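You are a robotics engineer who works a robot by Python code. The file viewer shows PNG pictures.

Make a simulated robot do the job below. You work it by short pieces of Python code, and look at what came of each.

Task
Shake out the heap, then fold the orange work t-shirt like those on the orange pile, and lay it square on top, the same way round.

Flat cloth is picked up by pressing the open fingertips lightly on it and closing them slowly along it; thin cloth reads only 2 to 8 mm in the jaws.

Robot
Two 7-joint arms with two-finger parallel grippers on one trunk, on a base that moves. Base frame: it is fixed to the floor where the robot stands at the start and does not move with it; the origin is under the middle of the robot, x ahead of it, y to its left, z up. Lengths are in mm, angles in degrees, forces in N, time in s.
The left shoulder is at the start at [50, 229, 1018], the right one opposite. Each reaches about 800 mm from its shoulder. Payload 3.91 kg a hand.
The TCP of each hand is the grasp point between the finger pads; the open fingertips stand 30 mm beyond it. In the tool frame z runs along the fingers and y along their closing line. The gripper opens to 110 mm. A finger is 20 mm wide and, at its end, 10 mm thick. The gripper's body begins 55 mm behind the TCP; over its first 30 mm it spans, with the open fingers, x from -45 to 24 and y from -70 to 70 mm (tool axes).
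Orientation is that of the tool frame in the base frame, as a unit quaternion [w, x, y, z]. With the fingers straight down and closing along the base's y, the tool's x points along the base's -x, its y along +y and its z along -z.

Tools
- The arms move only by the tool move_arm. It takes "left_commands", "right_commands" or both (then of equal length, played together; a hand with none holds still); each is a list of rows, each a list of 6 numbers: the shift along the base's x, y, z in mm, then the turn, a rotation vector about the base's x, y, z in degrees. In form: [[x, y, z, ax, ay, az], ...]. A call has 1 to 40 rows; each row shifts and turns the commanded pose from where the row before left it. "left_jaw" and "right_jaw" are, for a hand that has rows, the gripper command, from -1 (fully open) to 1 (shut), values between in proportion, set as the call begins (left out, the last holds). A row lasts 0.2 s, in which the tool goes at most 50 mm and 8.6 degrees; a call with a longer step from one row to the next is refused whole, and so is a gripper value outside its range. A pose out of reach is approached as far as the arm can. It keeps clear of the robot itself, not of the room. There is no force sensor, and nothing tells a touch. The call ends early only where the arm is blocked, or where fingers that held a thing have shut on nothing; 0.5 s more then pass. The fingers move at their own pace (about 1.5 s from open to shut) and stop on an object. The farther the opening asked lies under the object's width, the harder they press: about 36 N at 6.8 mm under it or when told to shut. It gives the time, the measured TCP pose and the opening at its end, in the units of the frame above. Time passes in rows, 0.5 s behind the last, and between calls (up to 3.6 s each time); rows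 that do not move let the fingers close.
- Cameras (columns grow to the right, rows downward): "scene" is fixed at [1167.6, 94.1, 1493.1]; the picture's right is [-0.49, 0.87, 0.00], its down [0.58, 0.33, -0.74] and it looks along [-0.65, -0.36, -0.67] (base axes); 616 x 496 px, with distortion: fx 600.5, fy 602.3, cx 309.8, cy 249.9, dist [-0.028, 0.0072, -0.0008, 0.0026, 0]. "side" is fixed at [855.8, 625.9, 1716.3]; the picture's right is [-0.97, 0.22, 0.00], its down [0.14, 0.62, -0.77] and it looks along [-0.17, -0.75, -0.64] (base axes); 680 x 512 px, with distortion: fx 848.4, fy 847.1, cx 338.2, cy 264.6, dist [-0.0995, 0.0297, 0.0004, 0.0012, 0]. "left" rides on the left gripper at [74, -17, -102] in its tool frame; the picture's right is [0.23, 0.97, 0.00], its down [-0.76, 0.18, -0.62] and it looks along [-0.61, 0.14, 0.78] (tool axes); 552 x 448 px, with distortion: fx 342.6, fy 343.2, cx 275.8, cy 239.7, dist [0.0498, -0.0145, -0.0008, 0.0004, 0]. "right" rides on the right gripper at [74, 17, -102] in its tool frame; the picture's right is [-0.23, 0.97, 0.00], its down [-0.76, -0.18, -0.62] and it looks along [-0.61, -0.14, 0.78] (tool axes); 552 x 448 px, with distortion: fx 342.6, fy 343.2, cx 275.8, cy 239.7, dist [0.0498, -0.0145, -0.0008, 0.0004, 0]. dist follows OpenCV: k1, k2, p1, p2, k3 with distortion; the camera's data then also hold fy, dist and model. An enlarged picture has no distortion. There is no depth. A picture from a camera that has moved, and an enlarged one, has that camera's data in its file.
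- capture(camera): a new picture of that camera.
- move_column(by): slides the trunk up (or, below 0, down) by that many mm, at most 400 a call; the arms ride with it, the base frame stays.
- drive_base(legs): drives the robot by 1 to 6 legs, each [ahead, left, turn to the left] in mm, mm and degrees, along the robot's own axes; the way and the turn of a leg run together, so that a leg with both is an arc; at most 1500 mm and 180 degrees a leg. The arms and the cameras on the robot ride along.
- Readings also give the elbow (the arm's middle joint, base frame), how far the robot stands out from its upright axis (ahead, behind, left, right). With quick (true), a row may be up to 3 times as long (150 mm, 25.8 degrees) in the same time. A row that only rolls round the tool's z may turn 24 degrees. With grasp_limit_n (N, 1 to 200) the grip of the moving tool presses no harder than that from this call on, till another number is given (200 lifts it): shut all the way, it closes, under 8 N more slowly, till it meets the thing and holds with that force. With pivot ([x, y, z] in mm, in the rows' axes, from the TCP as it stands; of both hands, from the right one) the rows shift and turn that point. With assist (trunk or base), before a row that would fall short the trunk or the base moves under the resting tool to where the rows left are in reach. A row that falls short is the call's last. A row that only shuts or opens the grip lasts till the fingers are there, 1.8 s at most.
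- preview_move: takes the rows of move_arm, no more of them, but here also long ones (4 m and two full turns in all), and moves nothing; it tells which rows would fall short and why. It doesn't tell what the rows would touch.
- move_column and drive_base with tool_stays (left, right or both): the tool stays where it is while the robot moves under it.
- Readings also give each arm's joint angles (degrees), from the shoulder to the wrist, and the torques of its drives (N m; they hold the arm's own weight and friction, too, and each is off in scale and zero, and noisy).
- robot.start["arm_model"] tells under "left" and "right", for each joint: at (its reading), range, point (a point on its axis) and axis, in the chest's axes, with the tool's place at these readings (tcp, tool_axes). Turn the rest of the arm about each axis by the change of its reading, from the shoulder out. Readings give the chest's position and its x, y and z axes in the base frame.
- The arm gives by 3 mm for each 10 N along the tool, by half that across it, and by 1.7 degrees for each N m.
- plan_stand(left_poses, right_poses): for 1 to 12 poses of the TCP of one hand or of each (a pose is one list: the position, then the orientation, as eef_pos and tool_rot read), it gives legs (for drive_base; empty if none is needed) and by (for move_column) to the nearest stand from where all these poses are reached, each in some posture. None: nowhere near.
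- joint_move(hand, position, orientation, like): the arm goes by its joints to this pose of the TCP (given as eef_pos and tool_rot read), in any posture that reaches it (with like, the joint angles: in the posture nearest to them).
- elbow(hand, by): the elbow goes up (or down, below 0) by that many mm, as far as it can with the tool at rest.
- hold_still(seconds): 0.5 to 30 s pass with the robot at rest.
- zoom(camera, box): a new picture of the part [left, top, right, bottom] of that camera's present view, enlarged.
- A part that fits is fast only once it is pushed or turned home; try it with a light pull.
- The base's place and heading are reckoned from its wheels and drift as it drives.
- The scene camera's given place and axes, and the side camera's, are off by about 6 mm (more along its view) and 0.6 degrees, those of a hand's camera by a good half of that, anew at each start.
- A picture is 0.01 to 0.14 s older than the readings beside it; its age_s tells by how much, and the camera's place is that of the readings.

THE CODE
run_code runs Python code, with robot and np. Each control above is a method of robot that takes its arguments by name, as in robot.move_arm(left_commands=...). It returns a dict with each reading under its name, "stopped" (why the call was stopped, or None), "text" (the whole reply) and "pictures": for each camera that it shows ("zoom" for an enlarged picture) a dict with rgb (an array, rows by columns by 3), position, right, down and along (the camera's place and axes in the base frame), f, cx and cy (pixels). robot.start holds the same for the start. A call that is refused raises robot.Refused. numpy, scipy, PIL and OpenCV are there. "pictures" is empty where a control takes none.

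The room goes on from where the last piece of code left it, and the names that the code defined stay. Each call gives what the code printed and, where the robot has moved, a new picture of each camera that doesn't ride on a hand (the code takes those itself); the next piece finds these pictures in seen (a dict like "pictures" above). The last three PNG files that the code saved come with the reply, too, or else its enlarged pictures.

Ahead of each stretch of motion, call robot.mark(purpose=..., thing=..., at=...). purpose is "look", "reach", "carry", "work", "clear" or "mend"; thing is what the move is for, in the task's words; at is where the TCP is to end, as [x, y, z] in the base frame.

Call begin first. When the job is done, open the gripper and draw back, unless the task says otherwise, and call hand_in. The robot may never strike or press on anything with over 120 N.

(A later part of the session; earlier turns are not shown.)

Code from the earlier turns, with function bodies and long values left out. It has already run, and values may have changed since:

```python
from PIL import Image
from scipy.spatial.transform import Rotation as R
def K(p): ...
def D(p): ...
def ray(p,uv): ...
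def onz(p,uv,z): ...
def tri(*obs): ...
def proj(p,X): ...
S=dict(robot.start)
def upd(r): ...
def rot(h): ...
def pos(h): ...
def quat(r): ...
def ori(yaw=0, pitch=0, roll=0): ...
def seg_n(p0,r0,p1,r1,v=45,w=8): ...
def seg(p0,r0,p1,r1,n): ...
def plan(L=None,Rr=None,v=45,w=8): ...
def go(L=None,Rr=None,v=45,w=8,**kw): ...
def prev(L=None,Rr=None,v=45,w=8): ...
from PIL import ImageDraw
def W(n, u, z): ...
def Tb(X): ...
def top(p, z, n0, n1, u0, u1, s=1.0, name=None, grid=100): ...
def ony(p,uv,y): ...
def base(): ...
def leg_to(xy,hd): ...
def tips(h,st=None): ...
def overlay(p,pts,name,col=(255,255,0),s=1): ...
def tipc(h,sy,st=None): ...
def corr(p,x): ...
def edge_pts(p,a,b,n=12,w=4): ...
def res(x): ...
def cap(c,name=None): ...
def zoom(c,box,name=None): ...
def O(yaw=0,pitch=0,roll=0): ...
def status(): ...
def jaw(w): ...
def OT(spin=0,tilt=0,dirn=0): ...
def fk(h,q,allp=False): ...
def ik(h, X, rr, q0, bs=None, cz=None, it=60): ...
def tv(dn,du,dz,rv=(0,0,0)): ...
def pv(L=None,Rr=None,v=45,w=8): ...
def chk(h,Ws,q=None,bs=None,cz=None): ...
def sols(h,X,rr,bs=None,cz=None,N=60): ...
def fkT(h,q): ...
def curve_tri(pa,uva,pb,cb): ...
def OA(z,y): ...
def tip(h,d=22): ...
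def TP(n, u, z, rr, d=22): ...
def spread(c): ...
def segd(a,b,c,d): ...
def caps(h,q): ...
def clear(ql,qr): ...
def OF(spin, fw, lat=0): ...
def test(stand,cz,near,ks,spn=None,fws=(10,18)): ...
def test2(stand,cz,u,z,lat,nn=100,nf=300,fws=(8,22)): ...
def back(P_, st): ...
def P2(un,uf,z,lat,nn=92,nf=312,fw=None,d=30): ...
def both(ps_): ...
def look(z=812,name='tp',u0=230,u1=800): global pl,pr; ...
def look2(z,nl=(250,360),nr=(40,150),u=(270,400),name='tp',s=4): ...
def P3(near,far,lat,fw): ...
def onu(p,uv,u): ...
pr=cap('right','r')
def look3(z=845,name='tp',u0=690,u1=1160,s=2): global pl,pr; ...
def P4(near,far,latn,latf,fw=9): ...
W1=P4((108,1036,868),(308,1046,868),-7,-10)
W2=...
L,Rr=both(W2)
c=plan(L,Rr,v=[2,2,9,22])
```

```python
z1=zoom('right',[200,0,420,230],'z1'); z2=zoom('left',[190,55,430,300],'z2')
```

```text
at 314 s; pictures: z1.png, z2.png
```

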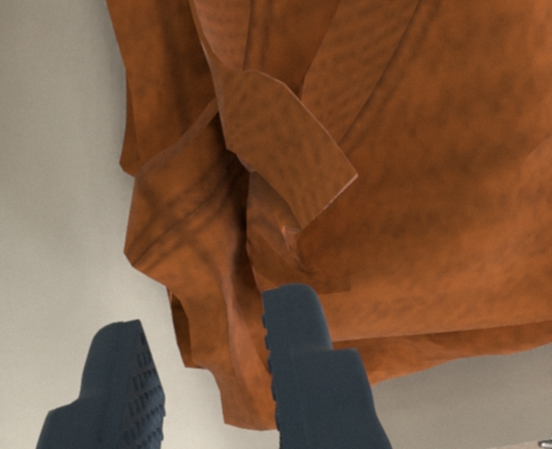

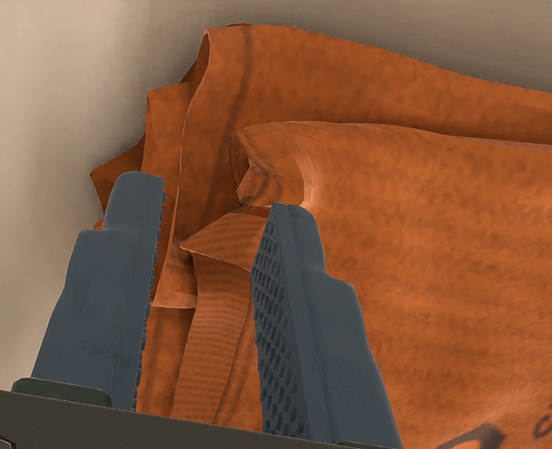

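```python
Lw=[TP(315,1070,965,OF(180,9,-5),30),TP(300,930,1120,OF(180,6,0),30)]
Rw=[TP(112,1080,910,OF(-180,9,6),30),TP(126,1058,890,OF(-180,9,11),30)]
Rs=[TP(126,1058,866,OF(-180,9,11),30),TP(132,1125,866,OF(-180,9,13),30),TP(120,1100,930,OF(-180,9,12),30)]
print(robot.preview_move(**plan(Lw,Rw+Rs,v=30))['text'][:400])
ql=np.array(S['left_joint angles']);qr=np.array(S['right_joint angles'])
for a,b in zip(Lw+[Lw[-1]]*3,Rw+Rs):
    ql,e1,_=ik('left',*a,ql);qr,e2,_=ik('right',*b,qr);print(round(e1,1),round(e2,1),round(clear(ql,qr)))
```

```text
every row is in reach
0.1 0.0 50
0.1 0.0 121
0.1 0.0 137
0.1 2.1 105
0.1 0.2 67
at 314 s; pictures: scene, side
```

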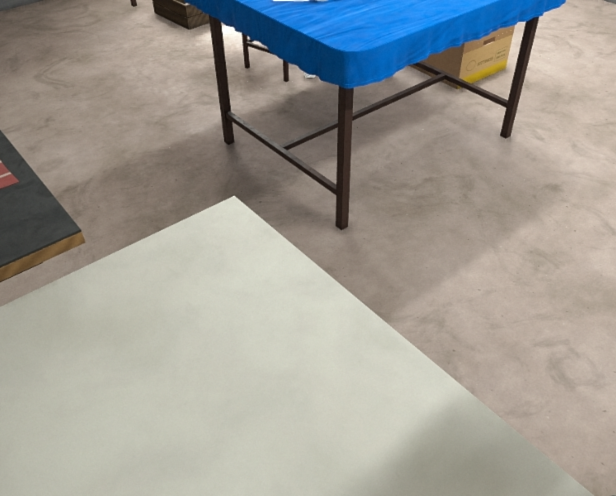

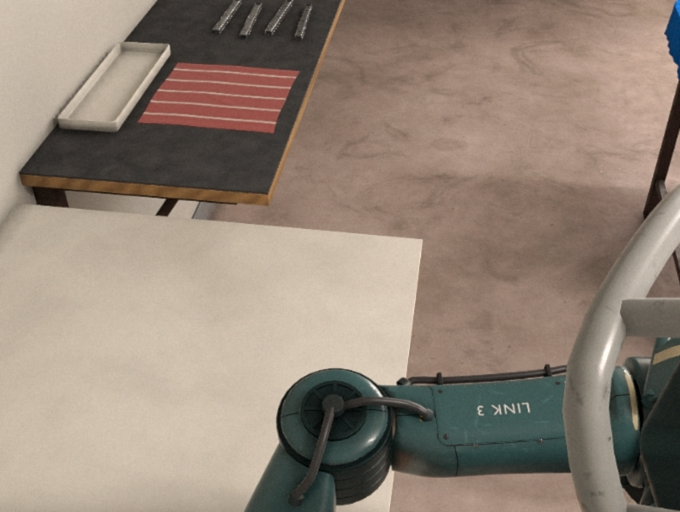

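```python
Lw[1]=TP(312,925,1145,OF(180,9,0),30)
robot.mark(purpose='mend',thing='turned-back collar tip of the orange t-shirt',at=Rw[-1][0].round().tolist())
PRa=pr
go(Lw,Rw,v=[30,40],left_jaw=-1,right_jaw=jaw(50))
status()
pl=cap('left','l'); pr=cap('right','r')
zl=zoom('left',[60,0,500,330])
top(zl,852,20,400,700,1160,2,'tp',grid=50)
```

```text
left nuz [305.9, 924.7, 1174.4] z [0.15, -0.0, -0.99] y [-0.0, -1.0, 0.0] grip 110.0 q [108.2, 20.4, -90.0, 71.4, -83.7, 97.7, 65.8] elb [146.0, 1188.0, 1299.0]
right nuz [121.5, 1052.3, 918.7] z [0.15, 0.19, -0.97] y [-0.0, -0.98, -0.19] grip 50.5 q [84.2, -10.6, -103.6, 86.8, -103.5, 65.8, 87.3] elb [42.0, 728.0, 1171.0]
base nu [-253.5  964.7] yaw -15.1 chest z 1205.8 t 316.3 out [630.0, 300.0, 380.0, 300.0]
at 316 s; pictures: scene, side, l.png, r.png, tp.png
```

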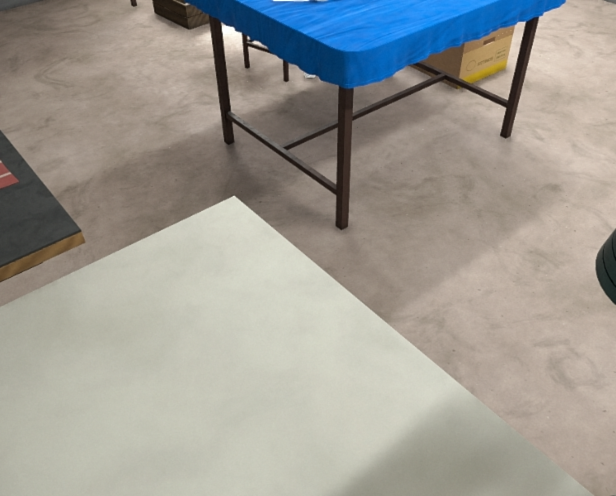

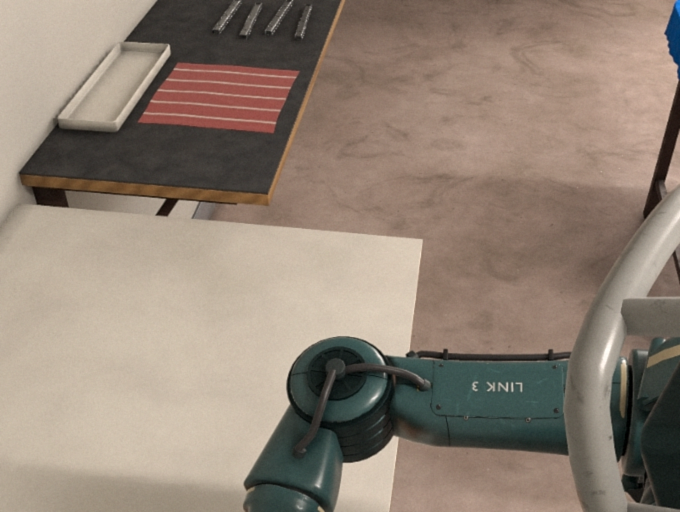

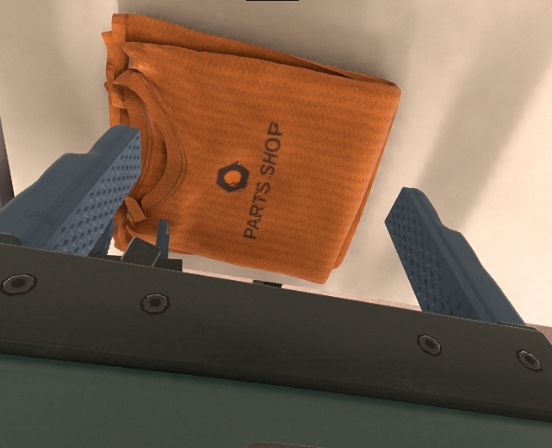

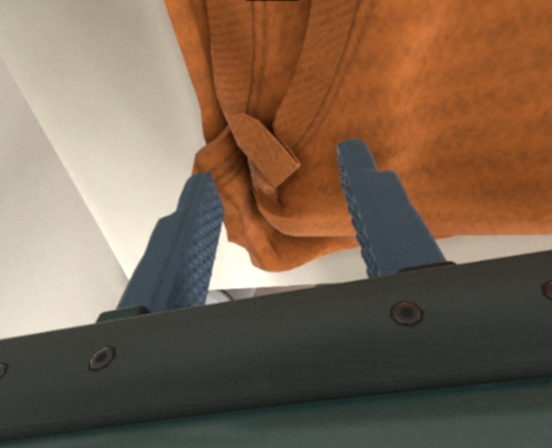

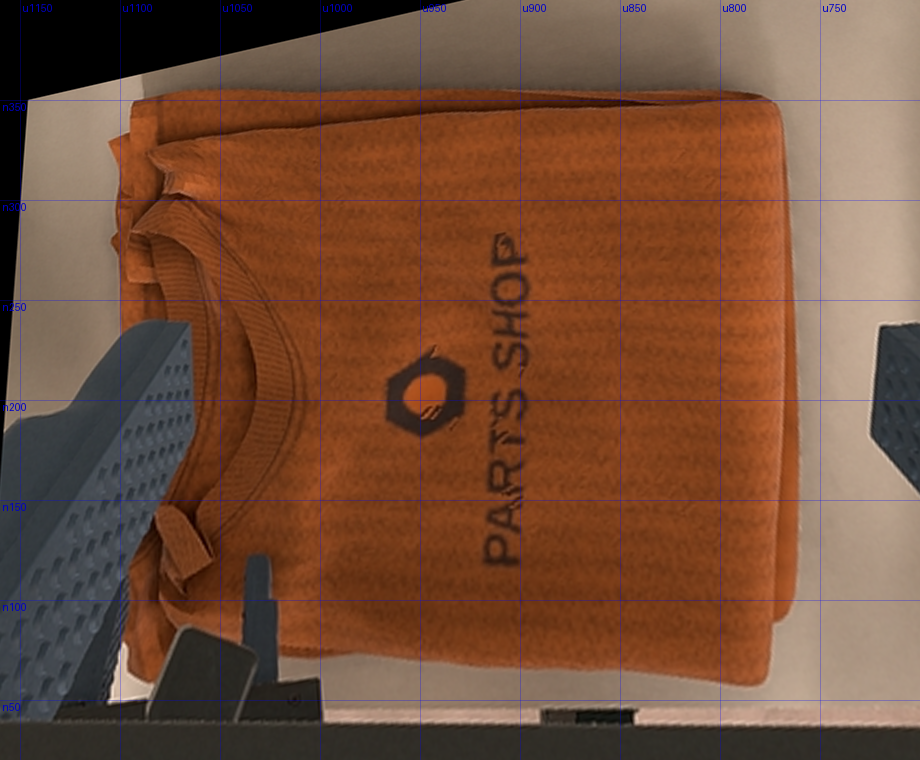

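```python
zl=zoom('left',[100,170,200,260],'z1'); zr=zoom('right',[200,80,390,240],'z2')
X,e=tri((PRa,(351,91)),(pr,(300,165)));print('tip R-R',Tb(X).round(1),e)
X,e=tri((PRa,(322,123)),(pr,(275,189)));print('tip2 R-R',Tb(X).round(1),e)
```

```text
tip R-R [ 128.6 1048.   873.7] [0.0, 0.0]
tip2 R-R [ 116.4 1063.9  869.2] [0.4, 0.4]
at 316 s; pictures: z1.png, z2.png
```

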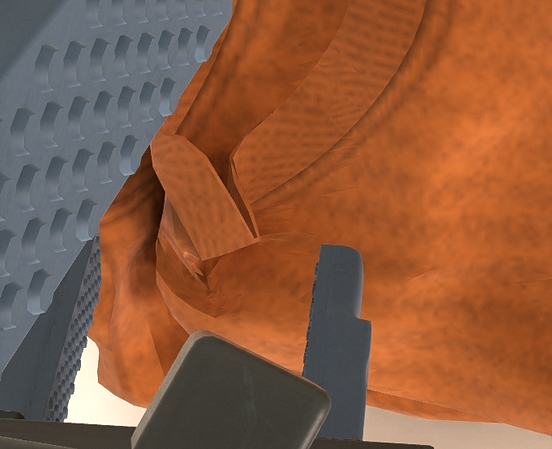

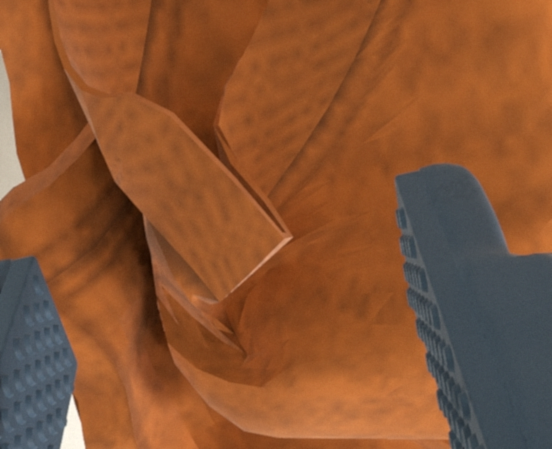

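```python
Rs=[TP(128,1060,868,OF(-180,9,11),30),TP(132,1121,867,OF(-180,9,13),30),TP(126,1116,905,OF(-180,9,13),30)]
robot.mark(purpose='mend',thing='turned-back collar tip of the orange t-shirt',at=Rs[1][0].round().tolist())
print(robot.preview_move(**plan(None,Rs,v=[12,10,20]))['text'][:300])
go(None,Rs,v=[12,10,20])
pl=cap('left'); pr=cap('right','r')
zl=zoom('left',[60,0,500,330])
top(zl,852,20,400,700,1160,2,'tp',grid=50)
zr=zoom('right',[230,0,480,250],'z2')
```

```text
every row is in reach
at 319 s; pictures: scene, side, r.png, tp.png, z2.png
```

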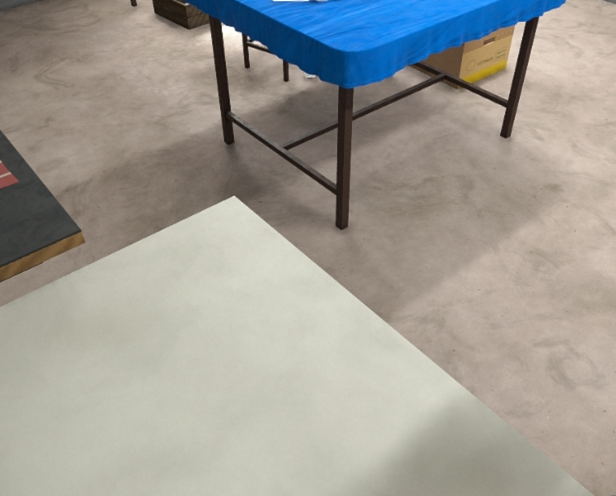

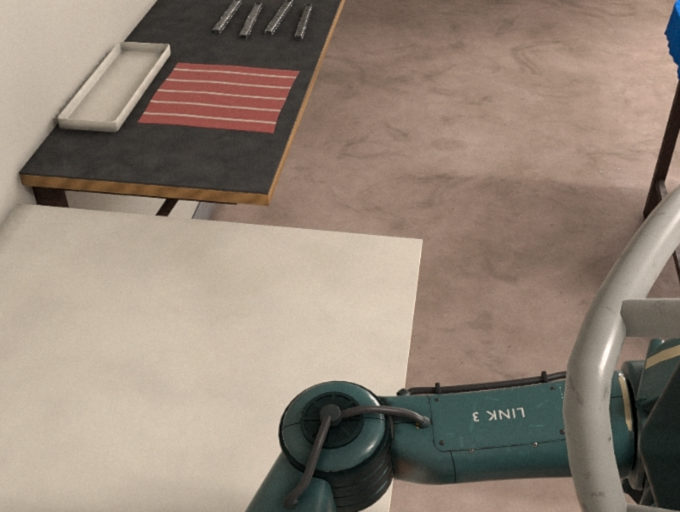

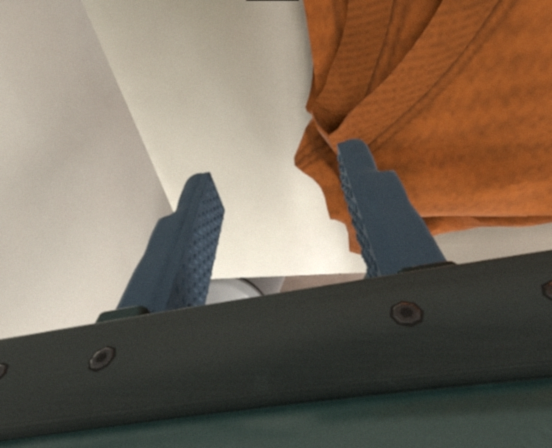

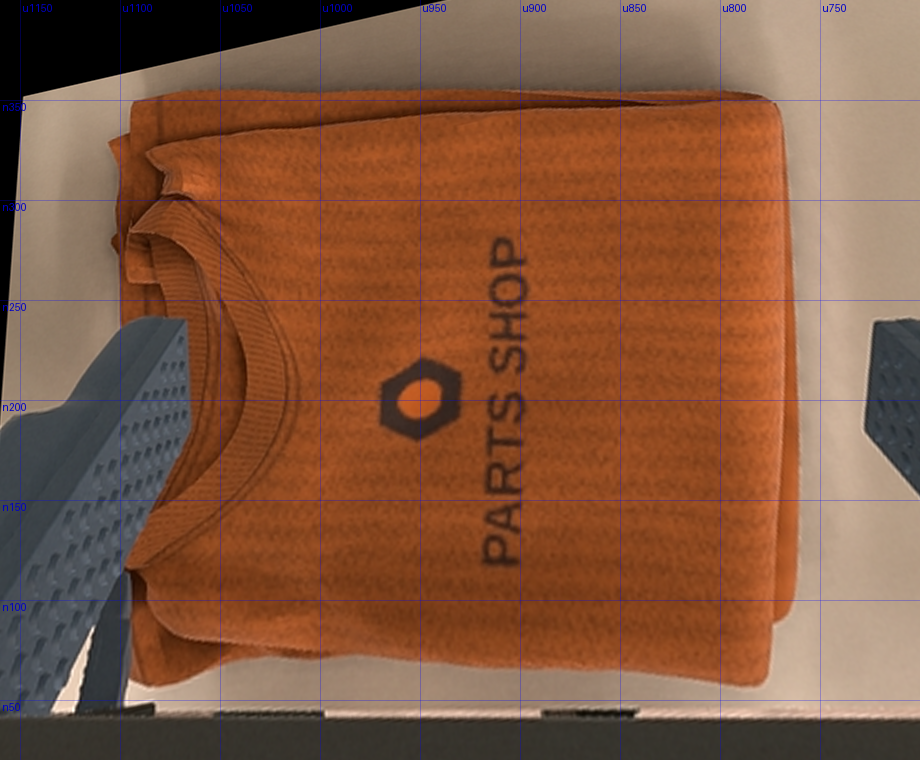

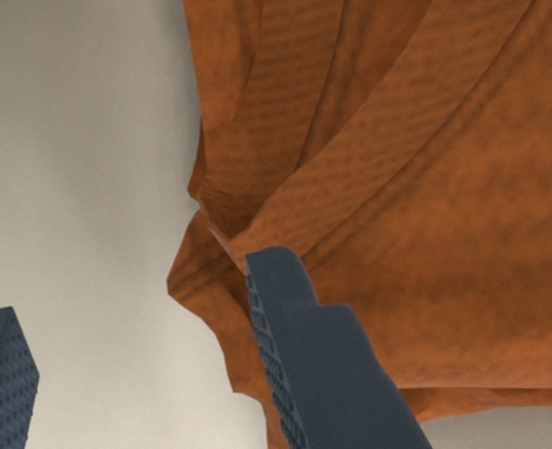

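```python
Rw=[TP(100,1060,970,OF(-180,10,8),30),TP(60,880,1080,OF(-180,14,0),30)]
ql=np.array(S['left_joint angles']);qr=np.array(S['right_joint angles'])
p0,r0=pos('right'),rot('right');c=plan(None,Rw,v=35);cl=[]
for row in c['right_commands']:
    p0=p0+np.array(row[:3]);r0=R.from_rotvec(np.radians(row[3:]))*r0
    qr,e,_=ik('right',p0,r0,qr);cl.append((round(e,1),round(clear(ql,qr))))
print(cl); t=robot.preview_move(**c)['text'];print(t[:200])
if 'every row is in reach' in t and min(x[1] for x in cl)>40:
    robot.mark(purpose='clear',thing='orange t-shirt on the pile',at=Rw[-1][0].round().tolist())
    r=upd(robot.move_arm(**c,right_jaw=-1))
status()
pl=cap('left','l'); pr=cap('right','r')
zl=zoom('left',[60,0,500,330],'z1')
```

```text
[(0.0, 68), (0.0, 61), (0.0, 58), (0.0, 71), (0.0, 86), (0.0, 104), (0.0, 105), (0.0, 105), (0.0, 109), (0.0, 117)]
every row is in reach
left nuz [306.0, 924.8, 1174.0] z [0.16, 0.0, -0.99] y [-0.0, -1.0, -0.01] grip 110.0 q [108.3, 20.3, -90.2, 71.6, -84.0, 97.7, 65.9] elb [146.0, 1187.0, 1299.0]
right nuz [52.1, 879.8, 1109.2] z [0.24, 0.01, -0.97] y [0.0, -1.0, -0.01] grip 109.8 q [105.5, 19.0, -85.1, 123.9, -86.3, 89.8, 90.7] elb [-10.0, 578.0, 1288.0]
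base nu [-253.4  964.8] yaw -15.1 chest z 1205.8 t 321.5 out [630.0, 300.0, 380.0, 370.0]
at 321 s; pictures: scene, side, l.png, r.png, z1.png
```

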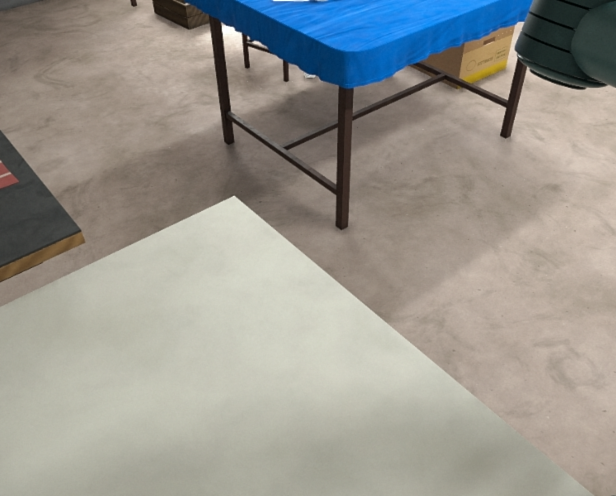

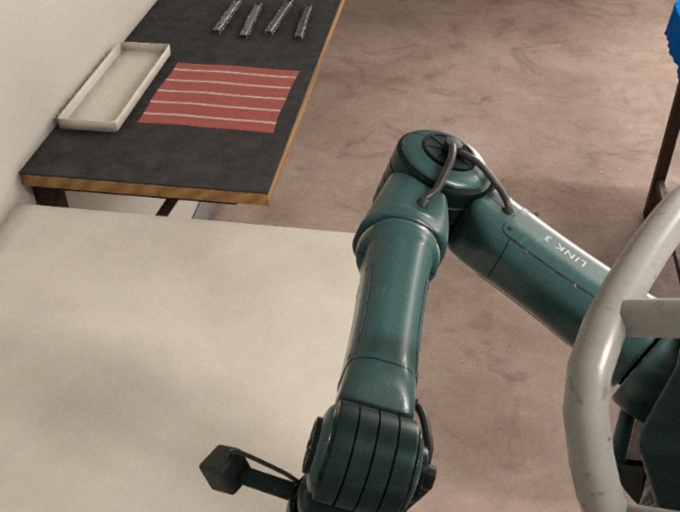

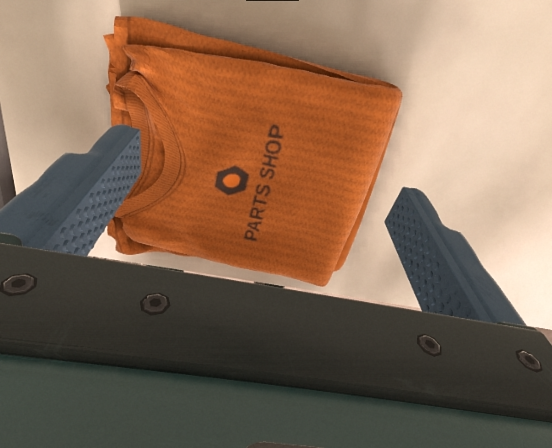

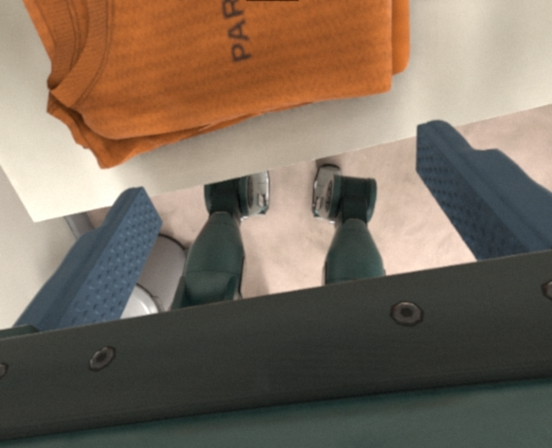

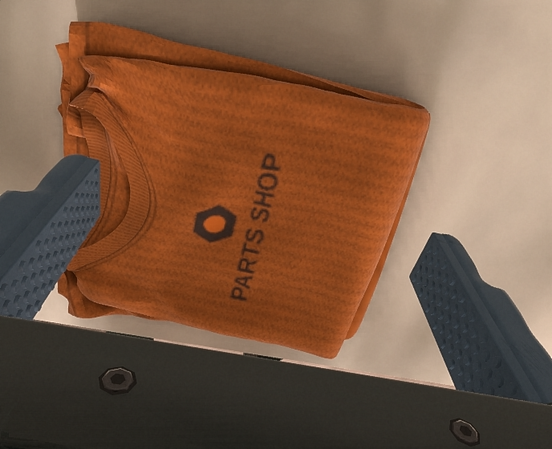

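```python
for nm,a,b in [('P',(250,237),(241,57)),('near fold corner',(326,285),(390,90)),('near hem corner',(120,251),(103,167)),('pile near corner',(338,270),(407,70))]:
    X,e=tri((pl,a),(pr,b));print(nm,Tb(X).round(1),e)
zr=zoom('right',[0,0,440,200])
a=top(zl,850,20,400,700,1160,1.8,None,grid=50); b=top(zr,850,20,400,700,1160,1.8,None,grid=50)
# the pile's outline as it was seen before laying
def mark_(im):
    d=ImageDraw.Draw(im);pts=[(77,757),(346,760),(340,1083),(277,1105),(130,1098),(65,1073),(77,757)]
    d.line([((1160-u)*1.8,(400-n)*1.8) for n,u in pts],fill=(0,255,255),width=1)
mark_(a);mark_(b)
im=Image.new('RGB',(a.width*2,a.height));im.paste(a,(0,0));im.paste(b,(a.width,0));im.save('tp.png')
```

```text
P [127.5 910.7 862.6] [0.4, 0.4]
near fold corner [ 69.  780.5 864.5] [0.7, 0.7]
near hem corner [  58.7 1091.3  850.8] [1.1, 1.1]
pile near corner [ 80.6 757.6 834.2] [1.9, 1.9]
at 321 s; pictures: tp.png
```

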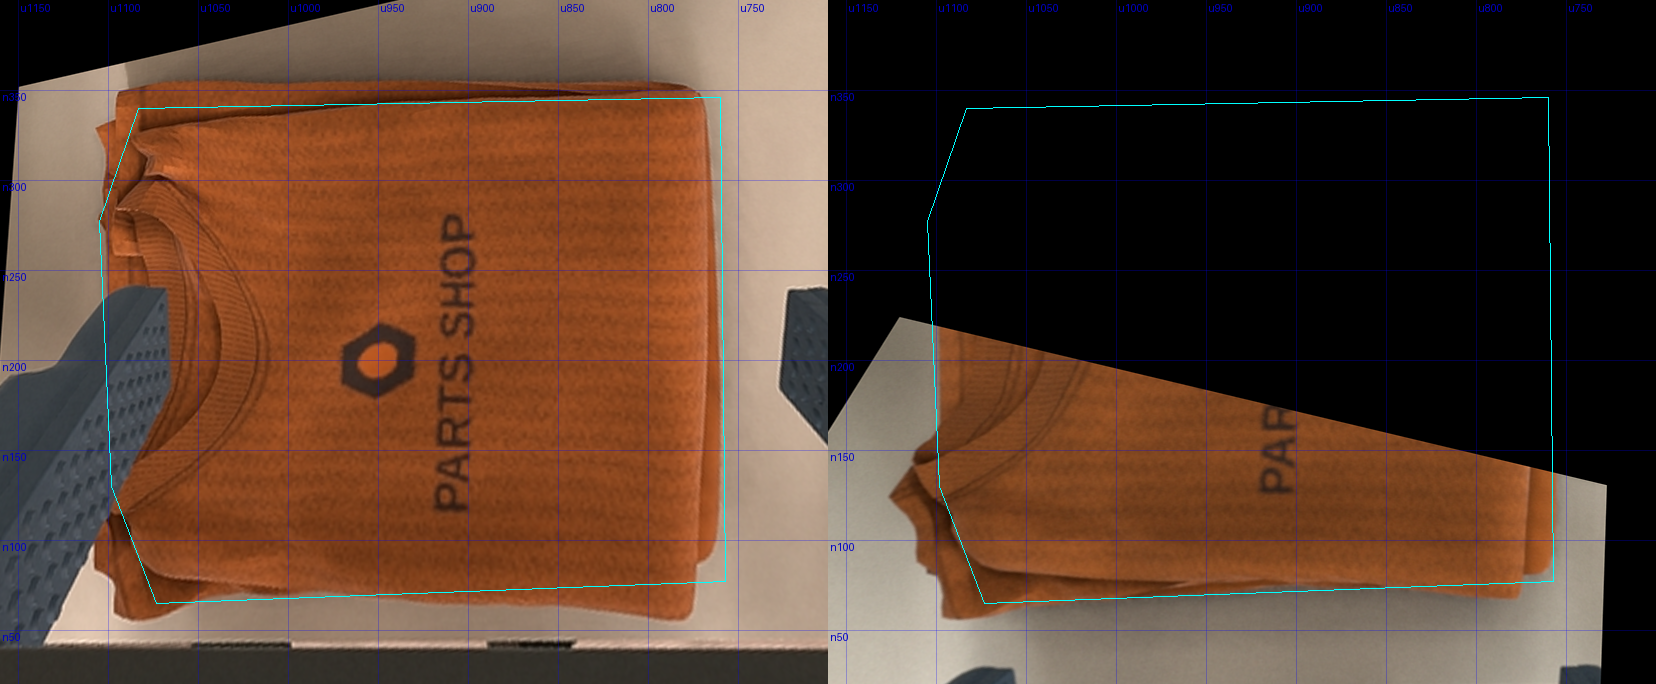

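Request:
hand_in()

```text
Handed in.
```

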